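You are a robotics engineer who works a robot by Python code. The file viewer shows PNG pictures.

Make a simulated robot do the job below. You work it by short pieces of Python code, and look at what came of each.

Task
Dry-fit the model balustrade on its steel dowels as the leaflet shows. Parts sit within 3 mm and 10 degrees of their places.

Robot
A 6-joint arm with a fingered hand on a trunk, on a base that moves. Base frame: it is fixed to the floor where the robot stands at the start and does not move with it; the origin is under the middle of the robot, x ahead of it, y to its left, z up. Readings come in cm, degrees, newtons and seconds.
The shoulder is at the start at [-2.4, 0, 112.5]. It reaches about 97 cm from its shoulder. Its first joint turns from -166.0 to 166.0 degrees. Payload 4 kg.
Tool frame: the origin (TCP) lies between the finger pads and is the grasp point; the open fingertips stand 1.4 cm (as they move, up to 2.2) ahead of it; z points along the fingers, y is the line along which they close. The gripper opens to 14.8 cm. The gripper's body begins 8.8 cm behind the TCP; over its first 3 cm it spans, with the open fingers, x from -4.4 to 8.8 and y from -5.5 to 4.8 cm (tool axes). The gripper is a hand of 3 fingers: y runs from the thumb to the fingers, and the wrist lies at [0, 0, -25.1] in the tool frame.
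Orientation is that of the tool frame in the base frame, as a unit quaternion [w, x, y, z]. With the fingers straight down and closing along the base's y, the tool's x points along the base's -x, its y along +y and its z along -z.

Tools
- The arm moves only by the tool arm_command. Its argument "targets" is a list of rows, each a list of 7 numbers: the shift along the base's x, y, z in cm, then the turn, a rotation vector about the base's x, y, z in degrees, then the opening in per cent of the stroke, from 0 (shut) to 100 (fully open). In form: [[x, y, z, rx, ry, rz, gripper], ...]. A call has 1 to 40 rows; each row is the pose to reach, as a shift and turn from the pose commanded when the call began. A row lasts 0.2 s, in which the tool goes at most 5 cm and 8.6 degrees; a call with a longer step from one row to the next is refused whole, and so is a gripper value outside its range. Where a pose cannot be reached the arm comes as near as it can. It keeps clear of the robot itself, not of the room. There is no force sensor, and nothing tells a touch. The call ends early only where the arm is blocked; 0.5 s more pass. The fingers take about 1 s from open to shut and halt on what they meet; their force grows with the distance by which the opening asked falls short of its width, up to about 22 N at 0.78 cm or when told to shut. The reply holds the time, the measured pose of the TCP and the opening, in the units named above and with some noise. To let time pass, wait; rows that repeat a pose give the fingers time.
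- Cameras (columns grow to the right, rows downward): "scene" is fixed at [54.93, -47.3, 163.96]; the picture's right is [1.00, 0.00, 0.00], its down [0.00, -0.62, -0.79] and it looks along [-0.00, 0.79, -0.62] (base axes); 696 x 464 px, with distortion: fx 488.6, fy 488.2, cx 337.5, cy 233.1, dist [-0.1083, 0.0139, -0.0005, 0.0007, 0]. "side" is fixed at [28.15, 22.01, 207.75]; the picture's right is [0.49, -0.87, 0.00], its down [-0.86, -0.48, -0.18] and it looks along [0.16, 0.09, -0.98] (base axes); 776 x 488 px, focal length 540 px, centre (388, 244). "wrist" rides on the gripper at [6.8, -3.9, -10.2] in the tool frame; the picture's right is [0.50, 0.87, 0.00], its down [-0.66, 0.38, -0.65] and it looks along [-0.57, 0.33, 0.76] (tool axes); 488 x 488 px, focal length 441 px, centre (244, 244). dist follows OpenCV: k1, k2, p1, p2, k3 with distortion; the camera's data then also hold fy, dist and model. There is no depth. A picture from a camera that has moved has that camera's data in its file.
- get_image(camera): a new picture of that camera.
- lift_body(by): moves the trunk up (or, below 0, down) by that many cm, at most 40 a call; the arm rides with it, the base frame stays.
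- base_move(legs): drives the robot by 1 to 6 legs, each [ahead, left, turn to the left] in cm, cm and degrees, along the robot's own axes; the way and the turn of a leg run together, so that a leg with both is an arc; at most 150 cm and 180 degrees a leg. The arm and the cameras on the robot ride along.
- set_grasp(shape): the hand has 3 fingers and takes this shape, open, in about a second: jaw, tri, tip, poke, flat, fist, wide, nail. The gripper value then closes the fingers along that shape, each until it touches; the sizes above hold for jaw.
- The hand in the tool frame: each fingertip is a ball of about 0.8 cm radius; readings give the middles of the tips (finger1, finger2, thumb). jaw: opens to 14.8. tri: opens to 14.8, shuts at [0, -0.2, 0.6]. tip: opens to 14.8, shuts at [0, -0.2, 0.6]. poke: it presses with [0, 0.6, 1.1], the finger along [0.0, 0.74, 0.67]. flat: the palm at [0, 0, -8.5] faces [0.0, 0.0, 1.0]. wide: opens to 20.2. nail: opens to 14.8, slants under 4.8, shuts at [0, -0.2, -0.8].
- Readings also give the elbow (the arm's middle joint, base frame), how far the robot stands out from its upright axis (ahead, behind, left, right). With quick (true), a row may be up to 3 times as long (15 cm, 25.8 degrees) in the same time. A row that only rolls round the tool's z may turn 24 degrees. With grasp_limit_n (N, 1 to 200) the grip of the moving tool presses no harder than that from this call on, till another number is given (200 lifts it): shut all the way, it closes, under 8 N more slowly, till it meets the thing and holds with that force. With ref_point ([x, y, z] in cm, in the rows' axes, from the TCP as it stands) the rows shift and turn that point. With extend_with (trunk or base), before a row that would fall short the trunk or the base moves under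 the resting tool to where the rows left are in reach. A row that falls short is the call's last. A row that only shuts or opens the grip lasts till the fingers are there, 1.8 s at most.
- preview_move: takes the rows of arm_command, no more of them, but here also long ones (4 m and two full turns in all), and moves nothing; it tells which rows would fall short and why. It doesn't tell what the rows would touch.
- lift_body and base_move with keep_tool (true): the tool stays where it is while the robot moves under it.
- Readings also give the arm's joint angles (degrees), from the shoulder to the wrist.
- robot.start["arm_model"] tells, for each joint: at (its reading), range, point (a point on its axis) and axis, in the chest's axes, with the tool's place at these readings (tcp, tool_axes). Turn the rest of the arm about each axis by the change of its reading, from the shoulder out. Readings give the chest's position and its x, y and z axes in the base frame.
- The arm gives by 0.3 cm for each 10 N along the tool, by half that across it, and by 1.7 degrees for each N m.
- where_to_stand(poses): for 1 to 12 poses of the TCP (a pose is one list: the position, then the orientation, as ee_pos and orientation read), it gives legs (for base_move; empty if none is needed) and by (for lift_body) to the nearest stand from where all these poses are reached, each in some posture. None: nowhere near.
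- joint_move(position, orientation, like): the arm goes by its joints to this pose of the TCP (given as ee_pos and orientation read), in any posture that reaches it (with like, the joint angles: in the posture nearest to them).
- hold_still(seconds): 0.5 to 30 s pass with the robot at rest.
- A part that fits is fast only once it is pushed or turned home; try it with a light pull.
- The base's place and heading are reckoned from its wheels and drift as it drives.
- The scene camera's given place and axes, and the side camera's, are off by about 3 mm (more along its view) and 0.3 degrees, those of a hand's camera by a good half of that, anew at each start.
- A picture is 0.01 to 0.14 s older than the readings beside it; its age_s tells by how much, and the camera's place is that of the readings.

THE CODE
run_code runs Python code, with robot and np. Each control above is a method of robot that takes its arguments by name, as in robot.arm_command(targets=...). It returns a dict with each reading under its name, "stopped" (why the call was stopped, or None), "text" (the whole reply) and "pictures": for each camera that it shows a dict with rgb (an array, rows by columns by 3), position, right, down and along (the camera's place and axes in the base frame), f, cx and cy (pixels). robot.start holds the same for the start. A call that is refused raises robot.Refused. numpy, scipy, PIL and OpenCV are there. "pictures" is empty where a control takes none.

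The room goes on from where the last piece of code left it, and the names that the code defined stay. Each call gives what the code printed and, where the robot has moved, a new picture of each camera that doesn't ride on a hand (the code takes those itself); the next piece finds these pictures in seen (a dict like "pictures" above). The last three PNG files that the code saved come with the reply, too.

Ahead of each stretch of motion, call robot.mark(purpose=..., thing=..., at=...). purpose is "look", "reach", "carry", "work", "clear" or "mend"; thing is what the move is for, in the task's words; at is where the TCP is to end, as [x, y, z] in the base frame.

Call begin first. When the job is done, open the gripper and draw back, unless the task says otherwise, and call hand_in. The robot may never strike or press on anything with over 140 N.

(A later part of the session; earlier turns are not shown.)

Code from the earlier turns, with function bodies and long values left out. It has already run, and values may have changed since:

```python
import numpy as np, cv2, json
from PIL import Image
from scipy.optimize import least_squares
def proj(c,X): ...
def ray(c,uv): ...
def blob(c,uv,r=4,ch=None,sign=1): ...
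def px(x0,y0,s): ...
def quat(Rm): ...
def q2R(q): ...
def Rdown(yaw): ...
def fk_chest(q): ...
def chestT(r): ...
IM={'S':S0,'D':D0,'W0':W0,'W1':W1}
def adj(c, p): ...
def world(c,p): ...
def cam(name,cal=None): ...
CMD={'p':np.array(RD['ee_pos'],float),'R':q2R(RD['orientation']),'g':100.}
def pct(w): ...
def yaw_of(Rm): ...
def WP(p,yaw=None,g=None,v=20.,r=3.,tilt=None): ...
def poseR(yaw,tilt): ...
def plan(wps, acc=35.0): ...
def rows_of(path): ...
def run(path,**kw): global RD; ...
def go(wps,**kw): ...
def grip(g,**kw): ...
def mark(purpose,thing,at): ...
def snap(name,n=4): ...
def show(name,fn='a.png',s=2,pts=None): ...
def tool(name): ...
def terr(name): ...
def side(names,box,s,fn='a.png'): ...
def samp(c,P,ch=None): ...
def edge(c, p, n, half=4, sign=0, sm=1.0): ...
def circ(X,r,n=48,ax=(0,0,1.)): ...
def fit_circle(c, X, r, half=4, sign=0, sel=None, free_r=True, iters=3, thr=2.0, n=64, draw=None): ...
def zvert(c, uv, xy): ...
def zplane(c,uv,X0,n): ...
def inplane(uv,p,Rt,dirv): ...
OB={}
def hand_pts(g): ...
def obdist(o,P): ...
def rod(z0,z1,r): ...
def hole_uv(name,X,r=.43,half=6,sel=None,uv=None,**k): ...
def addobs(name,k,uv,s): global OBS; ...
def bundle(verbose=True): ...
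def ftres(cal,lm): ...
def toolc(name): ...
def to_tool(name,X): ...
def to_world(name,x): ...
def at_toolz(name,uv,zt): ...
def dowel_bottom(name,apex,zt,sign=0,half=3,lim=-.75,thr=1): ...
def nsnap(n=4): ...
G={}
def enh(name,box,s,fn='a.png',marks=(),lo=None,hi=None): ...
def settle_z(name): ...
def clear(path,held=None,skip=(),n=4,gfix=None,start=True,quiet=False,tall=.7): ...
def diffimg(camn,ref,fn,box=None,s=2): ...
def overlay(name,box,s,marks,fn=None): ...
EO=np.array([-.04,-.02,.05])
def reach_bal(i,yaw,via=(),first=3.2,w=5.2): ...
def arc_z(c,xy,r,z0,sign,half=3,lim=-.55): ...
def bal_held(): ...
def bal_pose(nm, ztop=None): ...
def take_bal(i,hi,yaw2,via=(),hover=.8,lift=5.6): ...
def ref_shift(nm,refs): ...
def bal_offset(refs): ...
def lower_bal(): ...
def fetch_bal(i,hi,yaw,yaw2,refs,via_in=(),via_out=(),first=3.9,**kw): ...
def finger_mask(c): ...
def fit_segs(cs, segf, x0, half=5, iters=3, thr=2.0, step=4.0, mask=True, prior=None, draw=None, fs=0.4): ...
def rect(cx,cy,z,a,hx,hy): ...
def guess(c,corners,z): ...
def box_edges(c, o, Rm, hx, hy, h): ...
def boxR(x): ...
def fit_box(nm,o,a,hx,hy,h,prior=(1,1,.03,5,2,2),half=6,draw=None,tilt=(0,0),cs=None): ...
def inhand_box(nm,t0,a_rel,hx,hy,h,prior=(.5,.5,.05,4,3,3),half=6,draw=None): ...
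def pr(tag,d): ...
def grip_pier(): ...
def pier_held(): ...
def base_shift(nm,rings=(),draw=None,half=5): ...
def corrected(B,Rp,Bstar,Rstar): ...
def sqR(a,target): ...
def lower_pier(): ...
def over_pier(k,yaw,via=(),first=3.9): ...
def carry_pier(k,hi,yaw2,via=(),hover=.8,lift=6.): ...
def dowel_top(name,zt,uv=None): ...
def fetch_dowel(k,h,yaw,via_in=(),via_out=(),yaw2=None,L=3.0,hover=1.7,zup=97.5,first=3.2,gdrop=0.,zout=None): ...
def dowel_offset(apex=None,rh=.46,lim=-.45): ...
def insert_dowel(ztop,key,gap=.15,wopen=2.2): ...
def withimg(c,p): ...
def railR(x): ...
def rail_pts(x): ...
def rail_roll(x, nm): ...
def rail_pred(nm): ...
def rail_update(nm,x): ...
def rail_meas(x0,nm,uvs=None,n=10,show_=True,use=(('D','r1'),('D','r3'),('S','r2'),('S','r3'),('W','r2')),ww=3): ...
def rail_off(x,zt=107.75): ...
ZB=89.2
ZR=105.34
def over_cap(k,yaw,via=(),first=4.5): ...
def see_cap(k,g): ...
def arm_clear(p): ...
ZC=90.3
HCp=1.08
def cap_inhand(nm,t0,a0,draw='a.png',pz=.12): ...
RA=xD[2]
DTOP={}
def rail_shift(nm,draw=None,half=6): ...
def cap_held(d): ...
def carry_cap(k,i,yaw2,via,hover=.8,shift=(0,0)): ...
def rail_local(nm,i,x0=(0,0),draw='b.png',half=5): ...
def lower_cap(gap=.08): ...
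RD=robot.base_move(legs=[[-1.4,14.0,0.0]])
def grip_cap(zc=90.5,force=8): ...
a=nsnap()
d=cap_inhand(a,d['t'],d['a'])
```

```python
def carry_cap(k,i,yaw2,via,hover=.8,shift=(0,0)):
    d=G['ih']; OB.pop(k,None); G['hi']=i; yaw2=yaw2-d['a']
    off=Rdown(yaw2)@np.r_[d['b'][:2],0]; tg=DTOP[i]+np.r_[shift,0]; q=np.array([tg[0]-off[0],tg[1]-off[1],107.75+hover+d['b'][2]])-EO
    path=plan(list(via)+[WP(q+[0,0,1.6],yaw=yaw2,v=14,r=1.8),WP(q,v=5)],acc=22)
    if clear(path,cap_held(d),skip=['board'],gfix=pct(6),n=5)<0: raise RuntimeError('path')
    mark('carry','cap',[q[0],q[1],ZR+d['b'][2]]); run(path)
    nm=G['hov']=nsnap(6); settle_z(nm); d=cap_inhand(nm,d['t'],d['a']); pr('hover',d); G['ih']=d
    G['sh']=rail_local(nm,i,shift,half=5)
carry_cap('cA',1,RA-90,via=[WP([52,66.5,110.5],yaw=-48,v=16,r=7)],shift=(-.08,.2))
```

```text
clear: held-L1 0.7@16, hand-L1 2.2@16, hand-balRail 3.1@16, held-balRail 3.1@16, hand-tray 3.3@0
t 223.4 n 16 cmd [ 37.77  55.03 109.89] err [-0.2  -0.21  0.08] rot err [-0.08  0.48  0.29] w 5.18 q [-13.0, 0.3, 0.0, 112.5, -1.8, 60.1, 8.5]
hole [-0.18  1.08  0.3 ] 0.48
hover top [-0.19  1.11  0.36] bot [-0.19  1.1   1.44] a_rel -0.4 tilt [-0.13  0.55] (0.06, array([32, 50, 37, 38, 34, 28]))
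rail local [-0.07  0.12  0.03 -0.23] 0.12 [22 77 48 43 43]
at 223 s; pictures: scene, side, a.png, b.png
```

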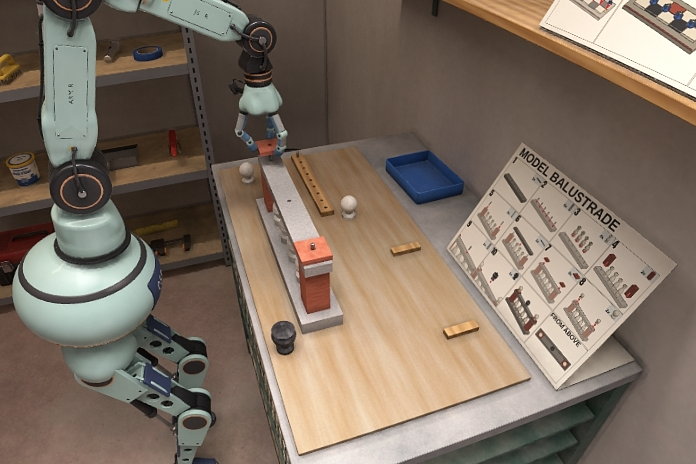

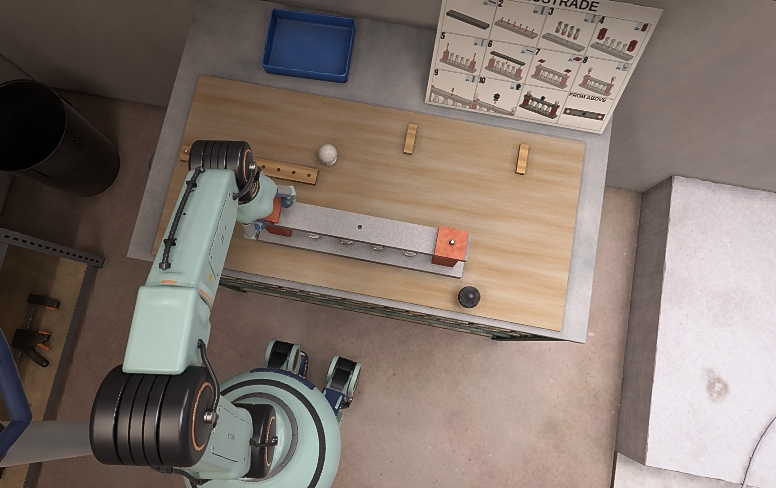

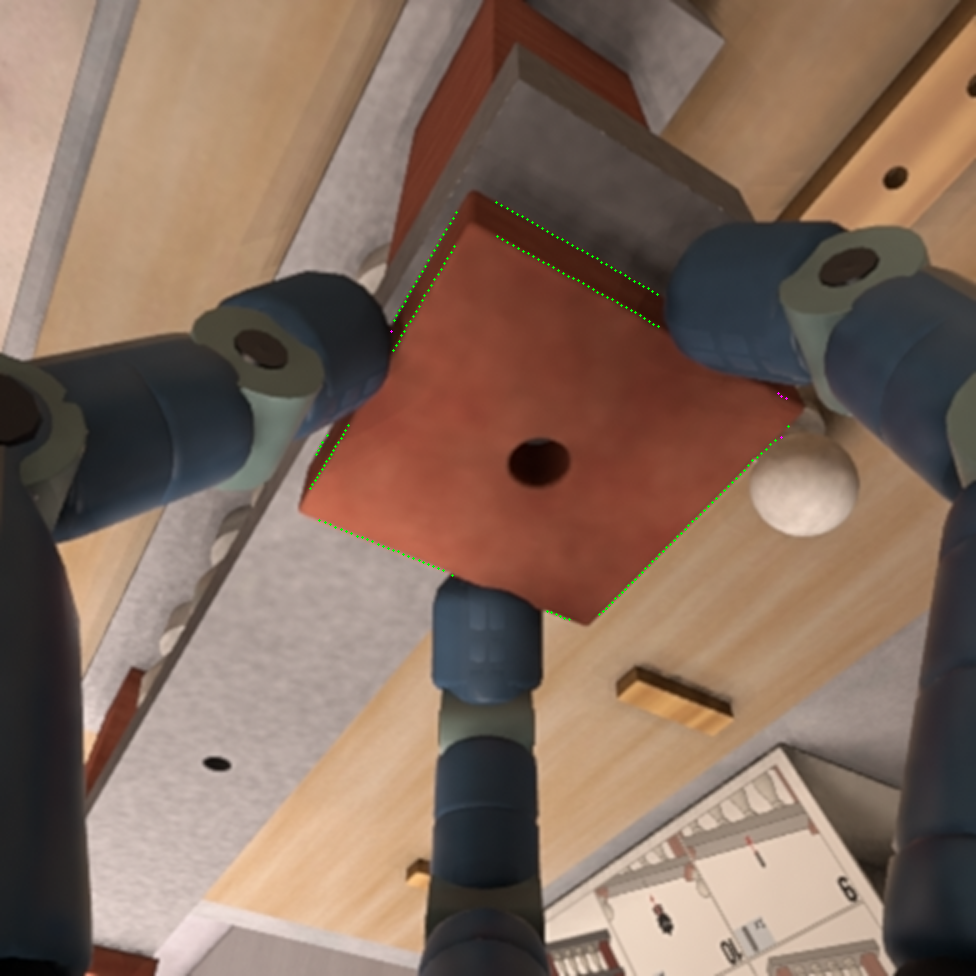

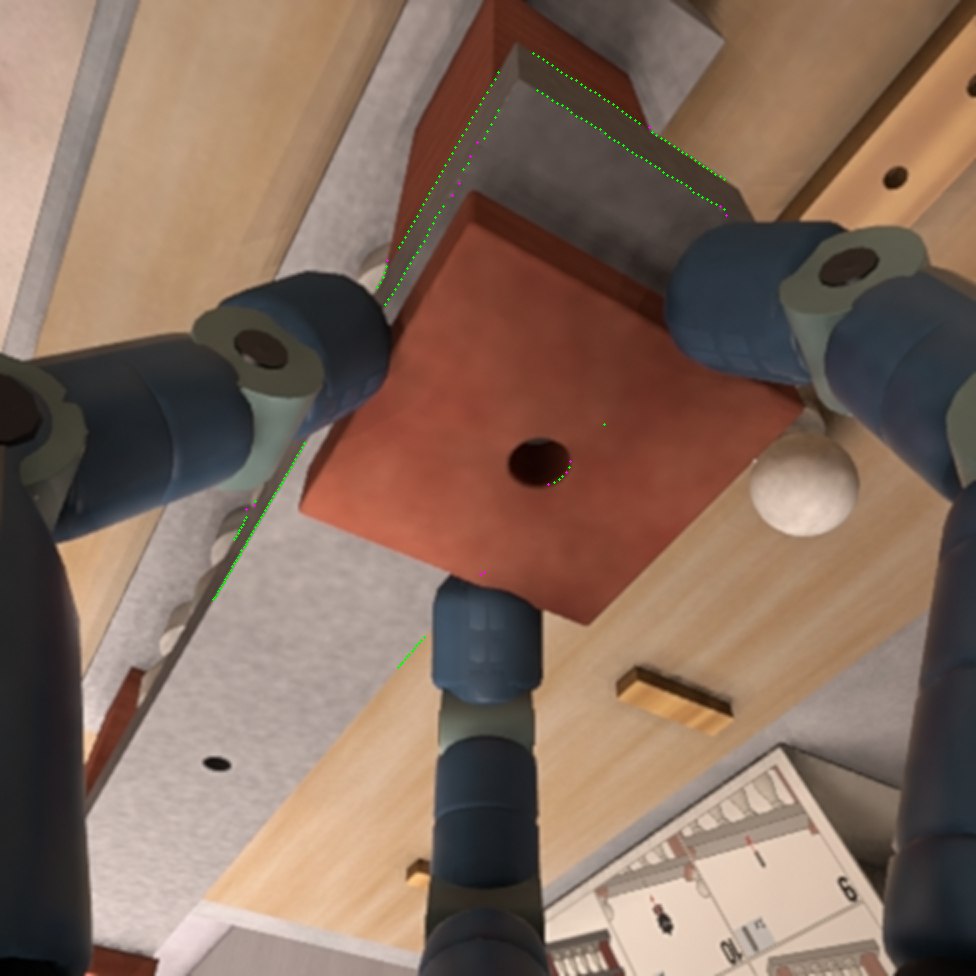

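```python
print(G['ih']['bot'], DTOP[1]+G['sh'])
lower_cap()
```

```text
[ 38.82  55.06 108.49] [ 38.72  55.1  107.78]
[ 37.66  55.08 106.83] -71.28291183558825 [ 0.06 -0.28]
t 225.6 n 9 cmd [ 37.66  55.08 106.83] err [-0.01 -0.05  0.07] rot err [-0.06  0.28  0.25] w 5.23 q [-13.1, 2.4, 0.0, 115.4, -2.1, 54.9, 9.4]
down top [-0.18  1.1   0.35] bot [-0.19  1.09  1.43] a_rel -0.4 tilt [-0.42  0.52] (0.06, array([33, 51, 37, 39, 34, 28]))
t 226.9 n 1 cmd [ 37.66  55.08 106.83] err [-0.02 -0.05  0.1 ] rot err [0.03 0.21 0.25] w 8.58 q [-13.2, 2.3, 0.0, 115.4, -2.1, 54.9, 9.4]
released top [-0.2   1.12  0.42] bot [-0.2   1.12  1.5 ] a_rel -0.46 tilt [ 0.02 -0.05] (0.08, array([49, 51, 64, 56, 60, 54]))
top [ 38.75  55.23 106.48] heading 0.051332094420956764
at 227 s; pictures: scene, side, b.png, a.png
```

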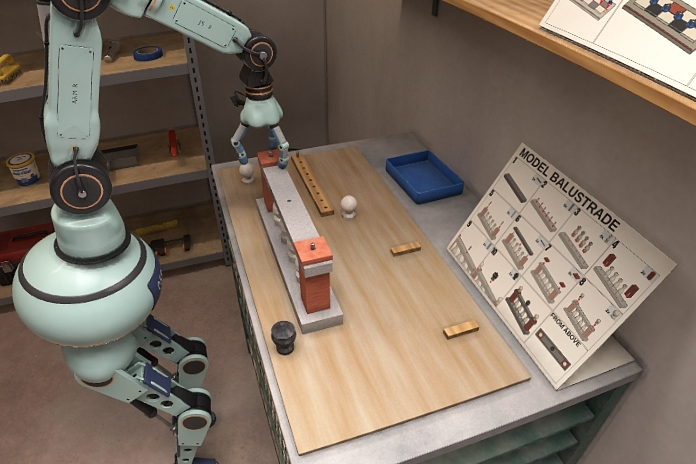

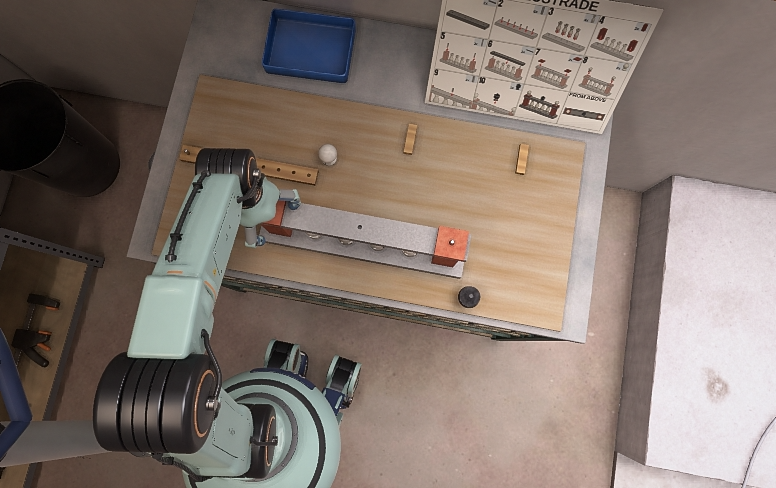

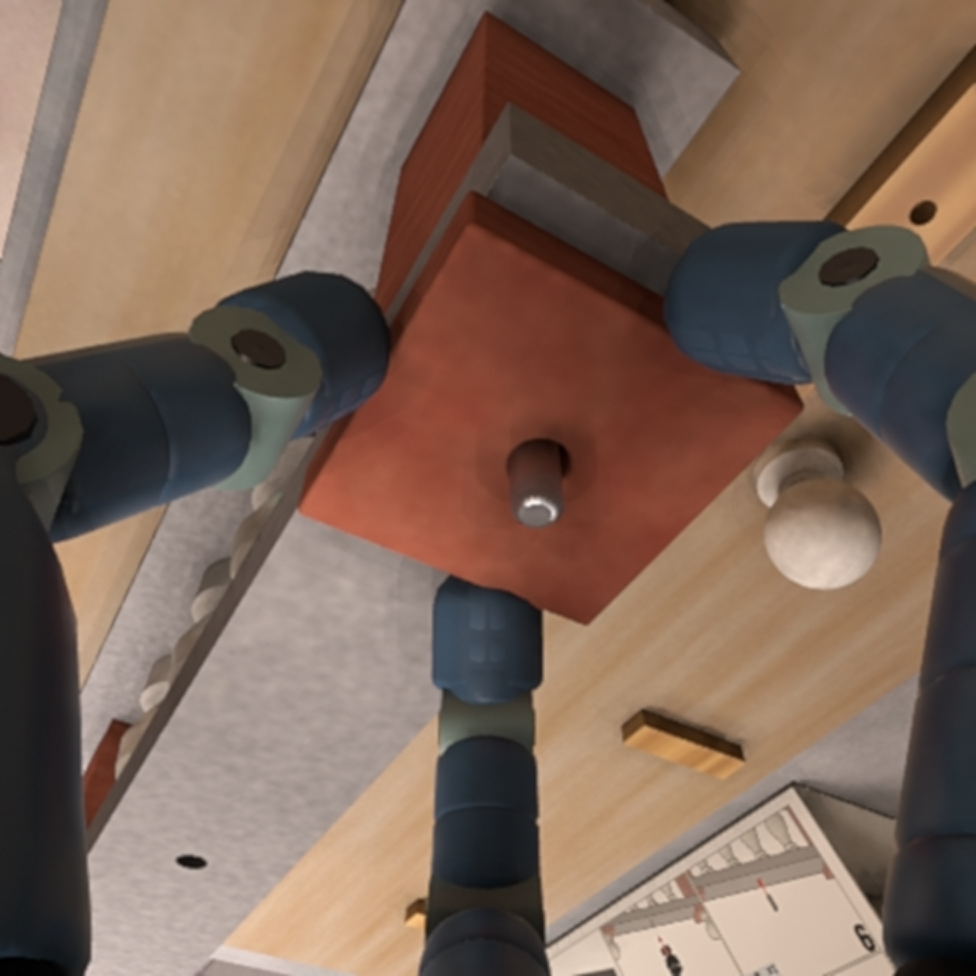

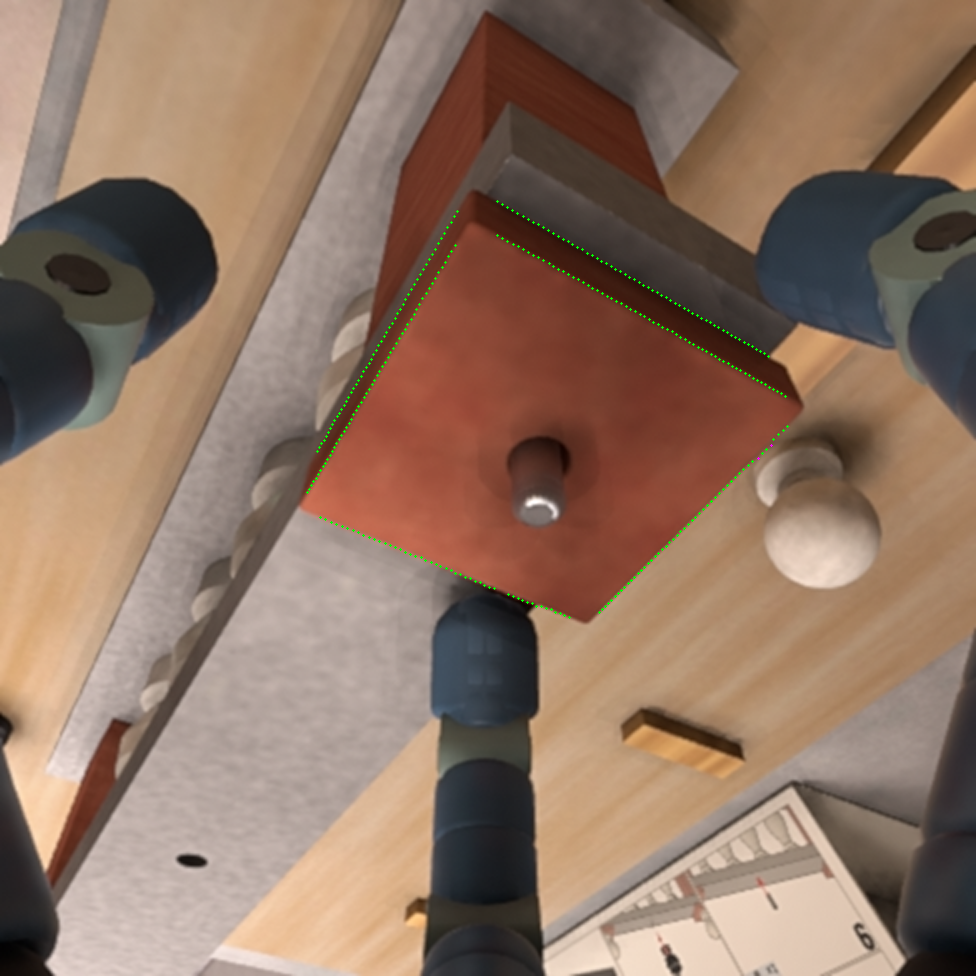

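```python
def fit_sphere(c,X,r,half=5,sel=None,mask=True,thr=1.5,n=90,sign=0):
    # returns unit direction to the centre, angular radius, rms(px), edge points
    M=finger_mask(c) if mask and c['rgb'].shape[1]==488 else None
    d=np.array(X,float)-c['position']; D=np.linalg.norm(d); d/=D; al=np.arcsin(r/D)
    for it in range(3):
        ring=circ(c['position']+d*D*np.cos(al),D*np.sin(al),n,ax=d); P=proj(c,ring); ctr=proj(c,c['position']+d*D)[0]
        T=np.roll(P,-1,0)-np.roll(P,1,0); N=np.stack([T[:,1],-T[:,0]],1); N*=np.sign(((P-ctr)*N).sum(1))[:,None]; N/=np.linalg.norm(N,axis=1)[:,None]; E=[]
        for p,nn in zip(P,N):
            if not(3<p[0]<c['rgb'].shape[1]-4 and 3<p[1]<c['rgb'].shape[0]-4): continue
            if M is not None and M[int(p[1]),int(p[0])]: continue
            if sel is not None and not sel(nn,p): continue
            e,m=edge(c,p,nn,half if it==0 else min(half,2.5),sign)
            if m>thr: E.append(e)
        Q=np.array([ray(c,e) for e in E]); Q/=np.linalg.norm(Q,axis=1)[:,None]
        e1=np.cross(d,[0,1,0]); e1/=np.linalg.norm(e1); e2=np.cross(d,e1)
        def dd(x): v=d+x[0]*e1+x[1]*e2; return v/np.linalg.norm(v)
        s=least_squares(lambda x:(np.arccos(np.clip(Q@dd(x),-1,1))-x[2])*c['f'],[0,0,al],loss='cauchy',f_scale=.4,x_scale=.002); d=dd(s.x); al=s.x[2]
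    return d,al,float(np.median(np.abs(s.fun))),np.array(E)
nm=G['rel']; c=cam(nm); d2=G['cap1']
print(nm,G['hov'])
for n_ in [G['hov'],nm]:
    c=cam(n_); d,al,e,E=fit_sphere(c,[57.5,54.6,93.04],2.05,half=8,mask=False,sel=lambda n,p:n[1]>-.6)
    t=(93.04-c['position'][2])/d[2]; X=c['position']+t*d; print(n_,X,'r',t*np.sin(al),e,len(E))
Xb=X
o=fit_circle(c,[X[0],X[1],ZB],1.8,half=5,sel=lambda n,p:n[1]<-.2,thr=1); print(o[:3])
a=enh(nm,(365,205,455,305),8,fn=None,marks=[(E,(0,255,0)),(o[3],(255,0,0))]); b=enh(nm,(365,205,455,305),8,fn=None)
Image.fromarray(np.hstack([b,a])).save('a.png')
# dowel
enh(nm,(245,210,295,272),12,fn='b.png',marks=[(proj(c,circ(np.r_[d2['top'][:2],d2['top'][2]],.48)),(0,255,0)),(proj(c,circ(np.r_[d2['top'][:2],d2['top'][2]+1.3],.25)),(255,0,0)),(proj(c,circ(np.r_[d2['top'][:2],d2['top'][2]+1.15],.4)),(0,0,255))])
```

```text
W104 W102
W102 [57.45 54.62 93.04] r 2.0735269017286377 0.1172337906417675 62
W104 [57.35 54.63 93.04] r 2.0729174834575557 0.1087002621615911 61
(array([57.31, 54.6 , 89.2 ]), np.float64(1.6485809899527515), np.float64(0.02154070131749876))
at 227 s; pictures: a.png, b.png
```

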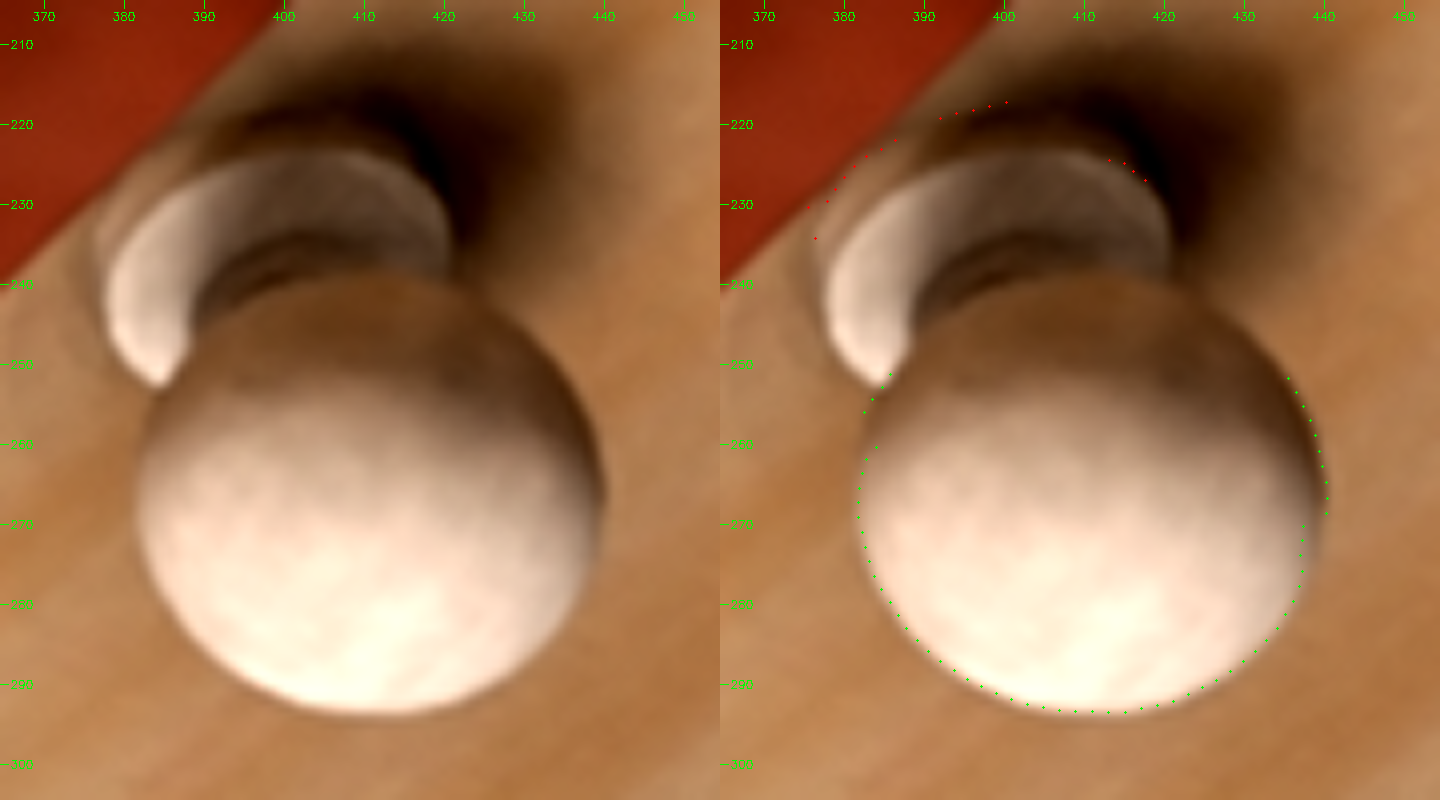

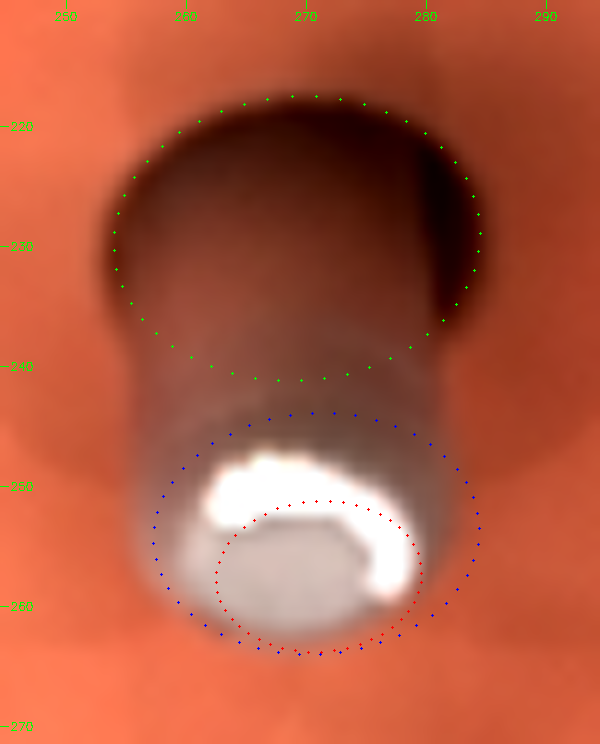

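```python
DOFF={1:np.array([-.04,-.045])}
ZS=93.04; RS=2.07; RF=1.65
OB['L1']=('cyl',G['cap1']['top'][:2].copy(),.4,107.78); OB['balC1']=('box',G['cap1']['top'][:2].copy(),RA,2.9,2.9,106.45)
def see_ball(xy,draw='a.png'):
    a=nsnap(); settle_z(a); c=cam(a); G['ov']=a
    d,al,e,E=fit_sphere(c,np.r_[xy,ZS],RS,half=14,sel=lambda n,p:n[1]>-.6)
    t=(ZS-c['position'][2])/d[2]; X=c['position']+t*d; print(a,'ball',X,'r',round(t*np.sin(al),3),round(e,2),len(E),'tool',to_tool(a,X)); G['X']=X
    im=cv2.resize(c['rgb'],None,fx=2,fy=2,interpolation=cv2.INTER_CUBIC)
    for u,v in E: cv2.circle(im,(int((u+.5)*2),int((v+.5)*2)),1,(0,255,0),-1)
    for u,v in proj(c,circ(np.r_[X[:2],ZB],RF)): cv2.circle(im,(int((u+.5)*2),int((v+.5)*2)),1,(255,0,0),-1)
    Image.fromarray(im).save(draw)
b1=np.array([29.06-.1,71.36+.2]); p0=CMD['p'].copy()
path=plan([WP(p0+[0,0,4.2],v=9,r=1.8),WP([32,66,109.5],v=20,r=5,g=pct(6.8)),WP(np.r_[b1,101],v=18,r=2.5,tilt=(0,0)),WP(np.r_[b1,97.3],v=9)])
print(clear(path,n=6), arm_clear(np.r_[b1,93.5]))
pv=robot.preview_move(targets=rows_of(path)); print(pv['text'][:300])
```

```text
clear: hand-balRail 0.1@0, hand-balC1 0.5@0, hand-L1 1.3@4, hand-ball1 1.5@11, hand-balP1 2.8@0, hand-balS2 2.9@0
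-0.6408205313656793 (array([ 13.99,  52.99, 143.94]), [(np.float64(11.9), 'balC1'), (np.float64(12.3), 'balRail')])
every row is in reach
fingertips at the last pose, as now bent (base frame): [[29.9, 76.6, 96.8], [32.8, 68.2, 96.8], [24.1, 69.8, 96.8]]
at 227 s; pictures: scene, side
```

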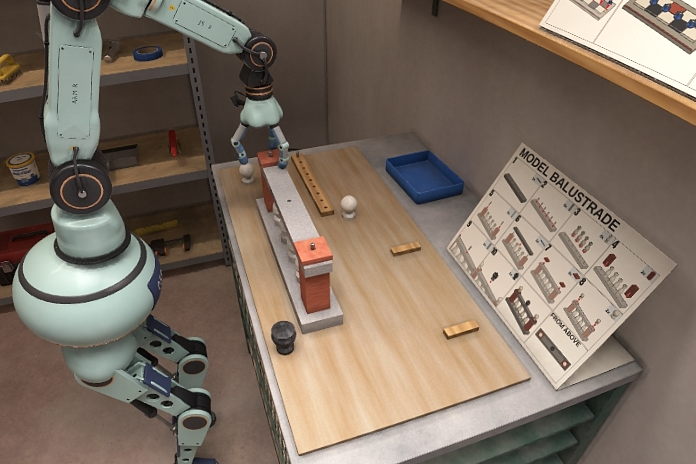

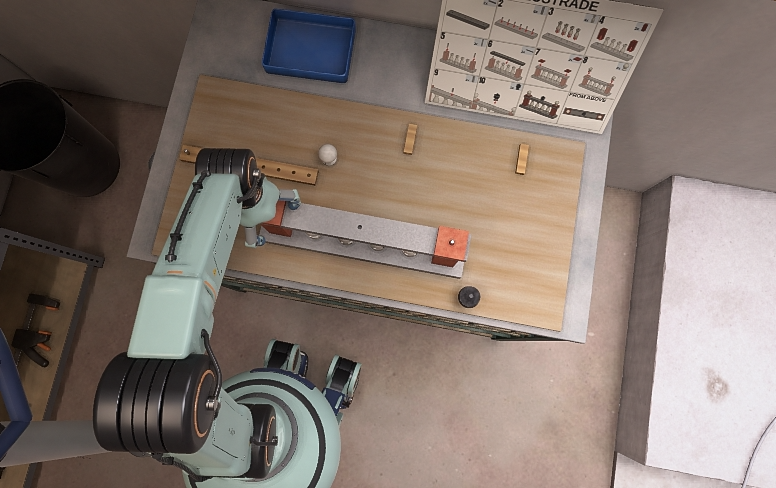

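```python
mark('reach','ball',[b1[0],b1[1],93.6]); run(path); see_ball(b1)
```

```text
t 229.5 n 11 cmd [28.96 71.56 97.3 ] err [-0.16 -0.12  0.2 ] rot err [-0.05  0.32  0.09] w 6.73 q [-38.4, 17.0, 0.0, 114.7, -6.5, 42.7, 38.1]
W105 ball [29.04 71.65 93.04] r 2.068 0.15 60 tool [-0.02  0.14  4.35]
at 229 s; pictures: scene, side, a.png
```

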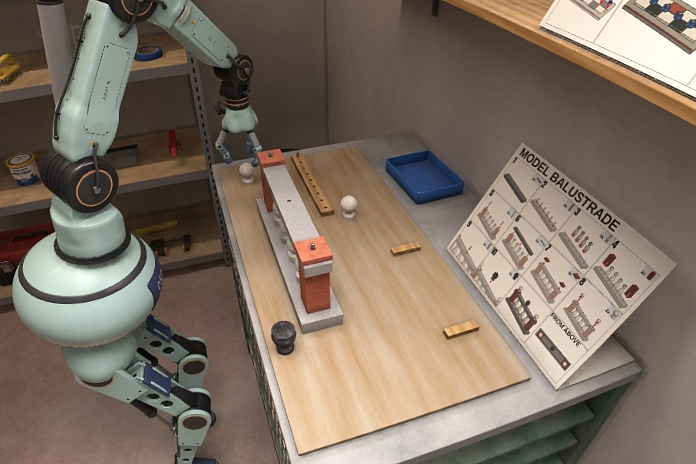

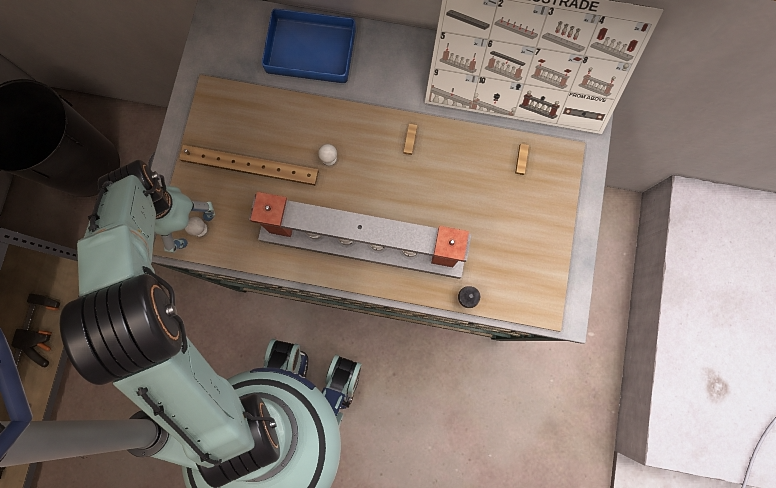

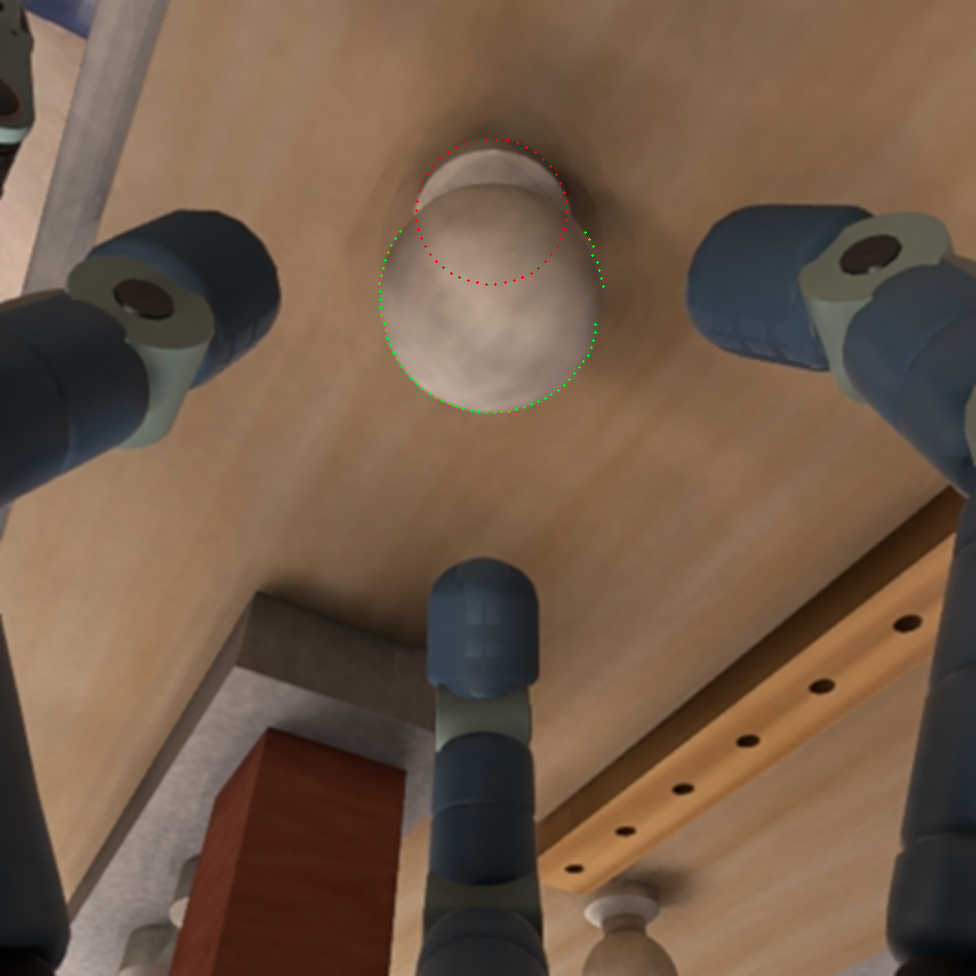

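```python
a=G['ov']; c=cam(a)
Image.fromarray(np.hstack([enh(a,(185,60,310,212),6,fn=None),np.pad(enh(a,(280,432,345,488),11,fn=None),((0,912-616),(0,0),(0,0)))])).save('a.png')
for r_ in (1.4,1.5,1.6):
    o=fit_circle(c,np.r_[G['X'][:2]+ (Rdown(CMD['yaw'])@[-.1,.06,0])[:2],ZB],r_,half=4,sel=lambda n,p:n[1]<-.25,thr=1,sign=-1); print(o[0],round(o[1],3),round(o[2],3),len(o[3]),to_tool(a,o[0]))
```

```text
[29.3  71.45 89.2 ] 1.764 0.003 26 [-0.31  0.34  8.19]
[29.3  71.44 89.2 ] 1.764 0.003 26 [-0.31  0.34  8.19]
[29.3  71.44 89.2 ] 1.764 0.003 26 [-0.31  0.34  8.19]
at 229 s; pictures: a.png
```

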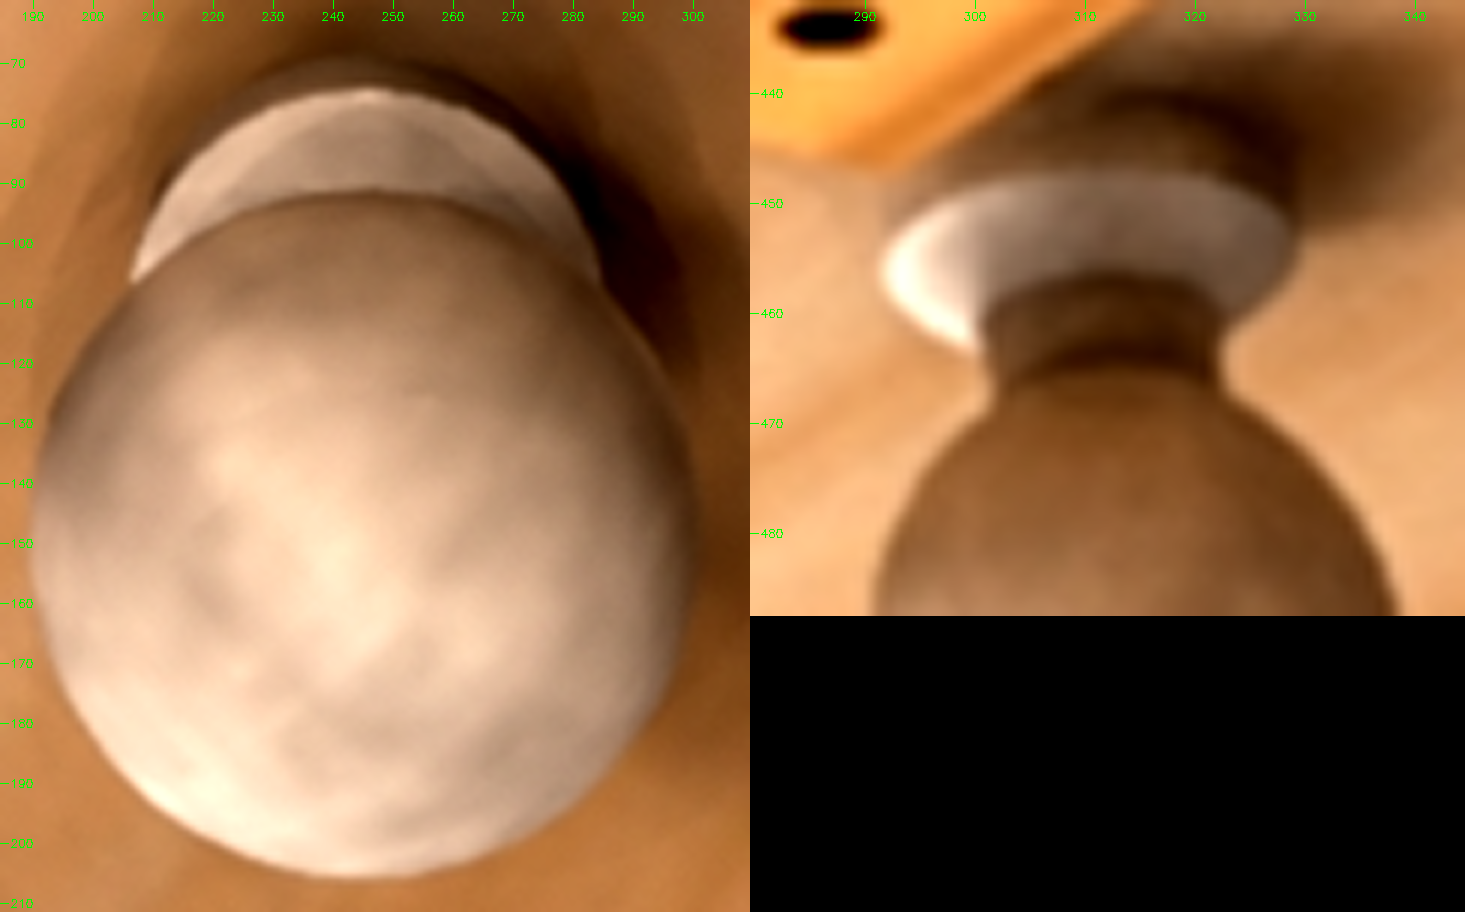

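```python
HF=.8; RF=1.688; HS=ZS-ZB
def ball_inhand(nm,s0,f0,draw='a.png',half=5):
    # s0,f0: sphere centre and foot rim centre in tool axes (their z is kept)
    c=cam(nm); d,al,e,E=fit_sphere(c,to_world(nm,s0),RS,half=half+2,sel=lambda n,p:n[1]>-.75 or n[1]<-.85)
    p,Rt=toolc(nm); t=(s0[2]-(c['position']-p)@Rt[:,2])/(d@Rt[:,2]); S_=c['position']+t*d; rr=t*np.sin(al)
    o=fit_circle(c,to_world(nm,f0),RF,half=half,sel=lambda n,p:n[1]<-.3,thr=1,sign=-1,free_r=False); o2=fit_circle(c,o[0],RF,half=2,sel=lambda n,p:n[1]<-.3,thr=1,sign=-1)
    F=o[0]; ax=(S_-F)/np.linalg.norm(S_-F); B=F-ax*HF
    print(nm,'sphere',to_tool(nm,S_),'r',round(rr,3),round(e,2),len(E),'| rim',to_tool(nm,F),round(o[2],3),len(o[3]),'free r',round(o2[1],3),'| lean',np.degrees(ax[:2]))
    if draw: enh(nm,(150,80,340,330),4,fn=draw,marks=[(E,(0,255,0)),(o[3],(255,0,0))])
    return dict(s=to_tool(nm,S_),f=to_tool(nm,F),b=to_tool(nm,B),S=S_,F=F,B=B,ax=ax,r=rr,rf=o2[1])
def grip_ball(force=10,zc=93.55):
    a=G['ov']; dxy=(G['X']-to_world(a,[-.05,0,to_tool(a,G['X'])[2]]))[:2]
    if np.linalg.norm(dxy)>.8: raise RuntimeError('off')
    g=np.r_[CMD['p'][:2]+dxy,zc]
    go([WP(g+[0,0,2.2],v=6,r=.3),WP(g,v=4)])
    a=nsnap(); settle_z(a); z=toolc(a)[0][2]; d0=ball_inhand(a,[-.05,0,z-ZS],[-.05,0,z-ZB-HF],draw='b.png'); G['d0']=d0
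    if np.linalg.norm(d0['s'][:2]-[-.05,0])>.25: raise RuntimeError('off')
    grip(0,grasp_limit_n=force); a=nsnap(); settle_z(a); G['ih']=ball_inhand(a,d0['s'],d0['f']); print(RD['fingertips'])
grip_ball()
```

```text
t 231.0 n 5 cmd [29.08 71.64 93.55] err [-0.24 -0.07  0.05] rot err [-0.08  0.48  0.09] w 6.73 q [-37.9, 21.2, 0.0, 115.9, -7.2, 37.3, 38.5]
W106 sphere [-0.01 -0.02  0.53] r 2.072 0.19 82 | rim [ 0.01 -0.01  3.57] 0.004 25 free r 1.692 | lean [ 0.11 -0.42]
t 232.7 n 1 cmd [29.08 71.64 93.55] err [-0.2  -0.07  0.06] rot err [-0.08  0.48  0.09] w 3.68 q [-37.8, 21.2, 0.0, 115.8, -7.2, 37.4, 38.5]
W107 sphere [0.03 0.02 0.53] r 2.069 0.16 48 | rim [0.04 0.04 3.57] 0.003 25 free r 1.695 | lean [ 0.11 -0.32]
[[2.15, 1.27, 0.47], [-2.29, 1.29, 0.62], [-0.06, -2.49, 0.6]]
at 233 s; pictures: scene, side, b.png, a.png
```

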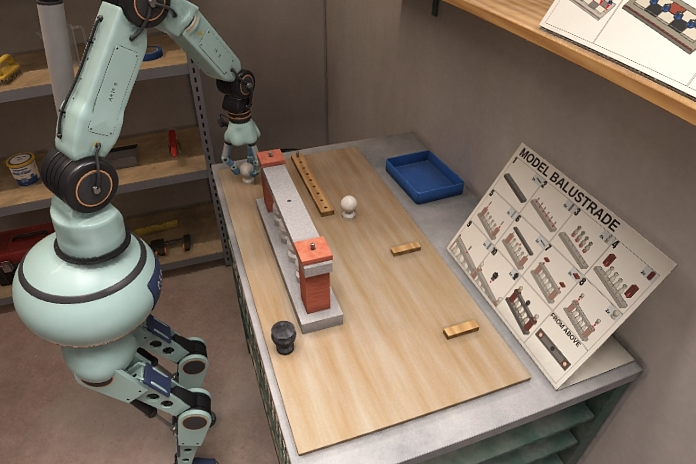

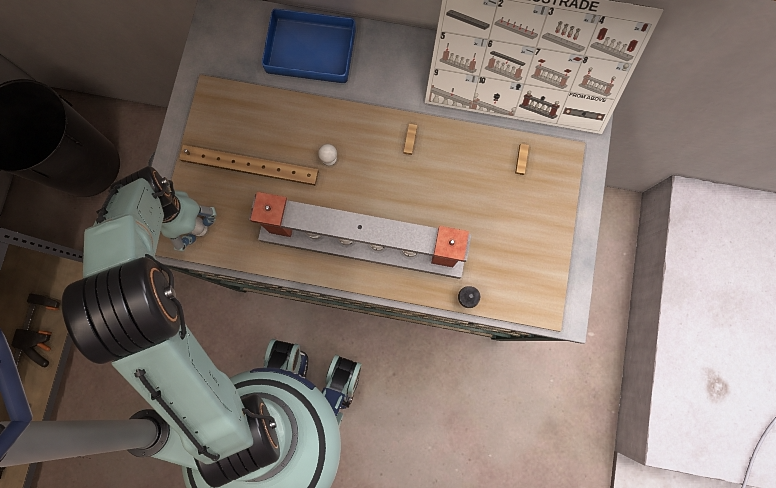

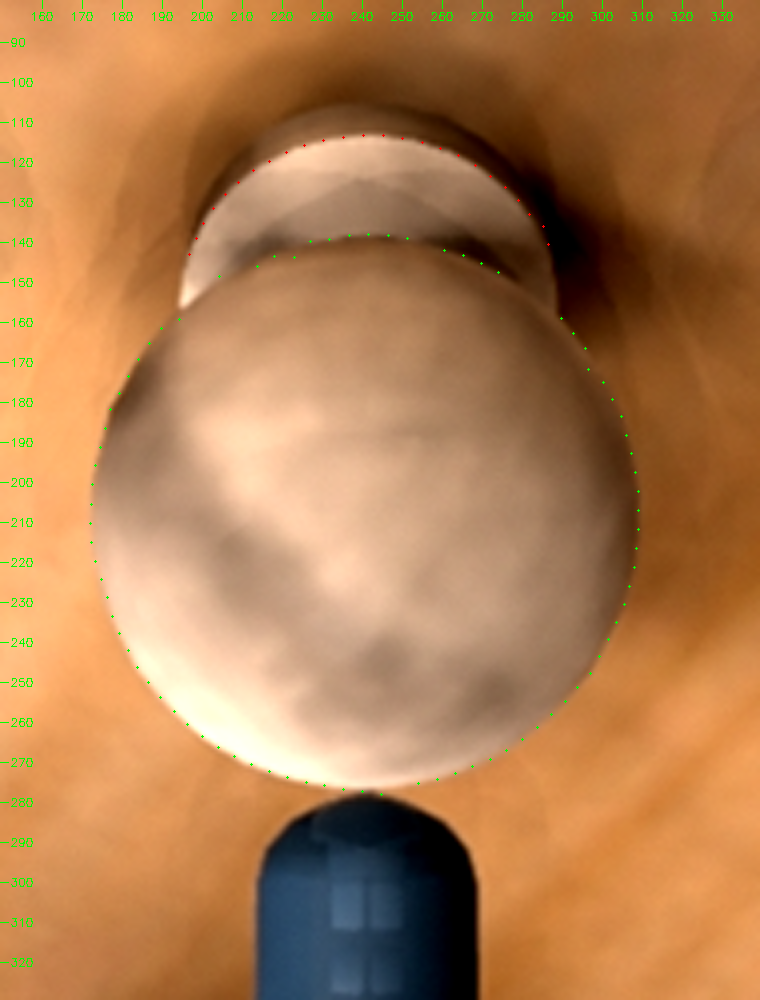

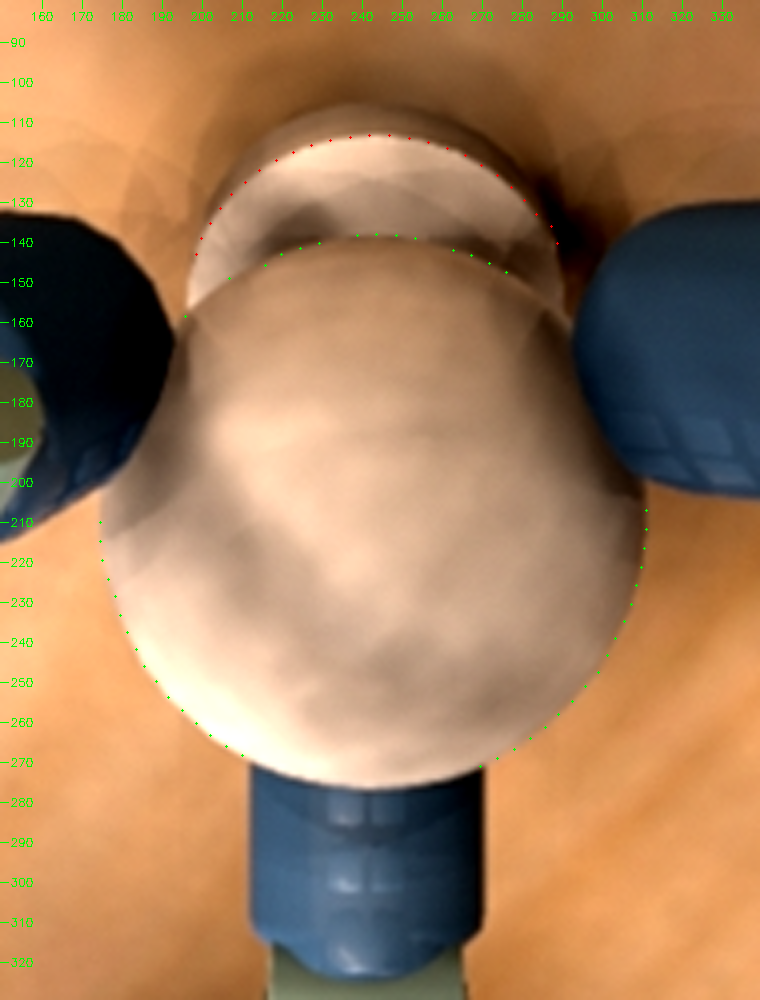

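```python
if '_fm0' not in globals(): _fm0=finger_mask
def finger_mask(c):
    M=_fm0(c)
    return M|c['xmask'] if 'xmask' in c else M
def ball_mask(nm,d,grow=5):
    c=cam(nm); m=np.zeros((488,488),np.uint8); S_=to_world(nm,d['s']); v=S_-c['position']; D=np.linalg.norm(v); al=np.arcsin(RS/D)
    for ring in [circ(c['position']+v*np.cos(al)**2,D*np.sin(al)*np.cos(al),40,ax=v),np.vstack([circ(to_world(nm,d['f']),RF),circ(to_world(nm,d['b']),RF)])]:
        cv2.fillConvexPoly(m,cv2.convexHull(np.round(proj(c,ring)).astype(np.int32)),1)
    return cv2.dilate(m,np.ones((2*grow+1,2*grow+1),np.uint8))>0
def cap_under(nm,xy,mask,zc=106.45,half=6,draw='b.png',pz=.04):
    c=dict(cam(nm)); c['xmask']=mask
    keys,_=box_edges(c,np.r_[xy,zc],boxR([0,0,0,RA,0,0]),2.89,2.89,HCp)
    def segf(y):
        _,Vv=box_edges(c,y[:3],boxR([0,0,0,y[3],0,0]),2.89,2.89,HCp); return [(Vv[a_],Vv[b_]) for a_,b_ in keys]
    y,r_,n=fit_segs(c,segf,[xy[0],xy[1],zc,RA],half=half,step=2.5,draw=draw,thr=2.5,prior=[.5,.5,pz,3]); print('cap',y,r_,n); return y
def ball_held(d): return np.array([[0,0,d['s'][2],RS+.05],[0,0,d['b'][2]-1.0,1.0]]+[[1.25*np.cos(a),1.25*np.sin(a),d['b'][2]-.45,.45] for a in np.arange(8)*np.pi/4])
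def carry_ball(k,i,xy,via,yaw2=None,hover=.6,zup=None):
    d=G['ih']; OB.pop(k,None); G['hi']=i; yaw2=CMD['yaw'] if yaw2 is None else yaw2
    off=Rdown(yaw2)@np.r_[d['b'][:2],0]; q=np.array([xy[0]-off[0],xy[1]-off[1],107.78+hover+d['b'][2]])-EO
    path=plan([WP(CMD['p']+[0,0,1.],v=3.5,r=.2)]+list(via)+[WP(q+[0,0,1.8],yaw=yaw2,v=16,r=2.),WP(q,v=5)],acc=26)
    if clear(path,ball_held(d),skip=['board'],gfix=pct(4.2),n=5)<0: raise RuntimeError('path')
    mark('carry','ball',[q[0],q[1],106.45+d['b'][2]]); run(path)
    nm=G['hov']=nsnap(6); settle_z(nm); d=G['ih']=ball_inhand(nm,d['s'],d['f'])
    G['cy']=cap_under(nm,xy,ball_mask(nm,d)); print('foot',d['B'],'to dowel',G['cy'][:2]+DOFF[i]-d['B'][:2])
carry_ball('ball1',1,G['cap1']['top'][:2]+DOFF[1],via=[WP([29.6,70.7,112],v=18,r=8)])
```

```text
clear: held-L1 0.5@14, held-balC1 1.9@14, held-balRail 3.0@14, hand-L1 4.1@14, hand-balC1 4.8@14
t 235.9 n 14 cmd [ 38.71  55.15 112.7 ] err [0.04 0.01 0.06] rot err [0.08 0.51 0.09] w 3.48 q [-12.7, 0.3, 0.0, 107.5, -1.6, 65.2, 8.4]
W108 sphere [0.07 0.09 0.53] r 2.058 0.2 49 | rim [0.06 0.12 3.57] 0.003 24 free r 1.685 | lean [-0.01 -0.05]
cap [ 38.78  55.25 106.68  18.46] 0.08 [11 62 59 47  0 41]
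foot [ 38.87  55.24 108.38] to dowel [-0.12 -0.04]
at 236 s; pictures: scene, side, a.png, b.png
```

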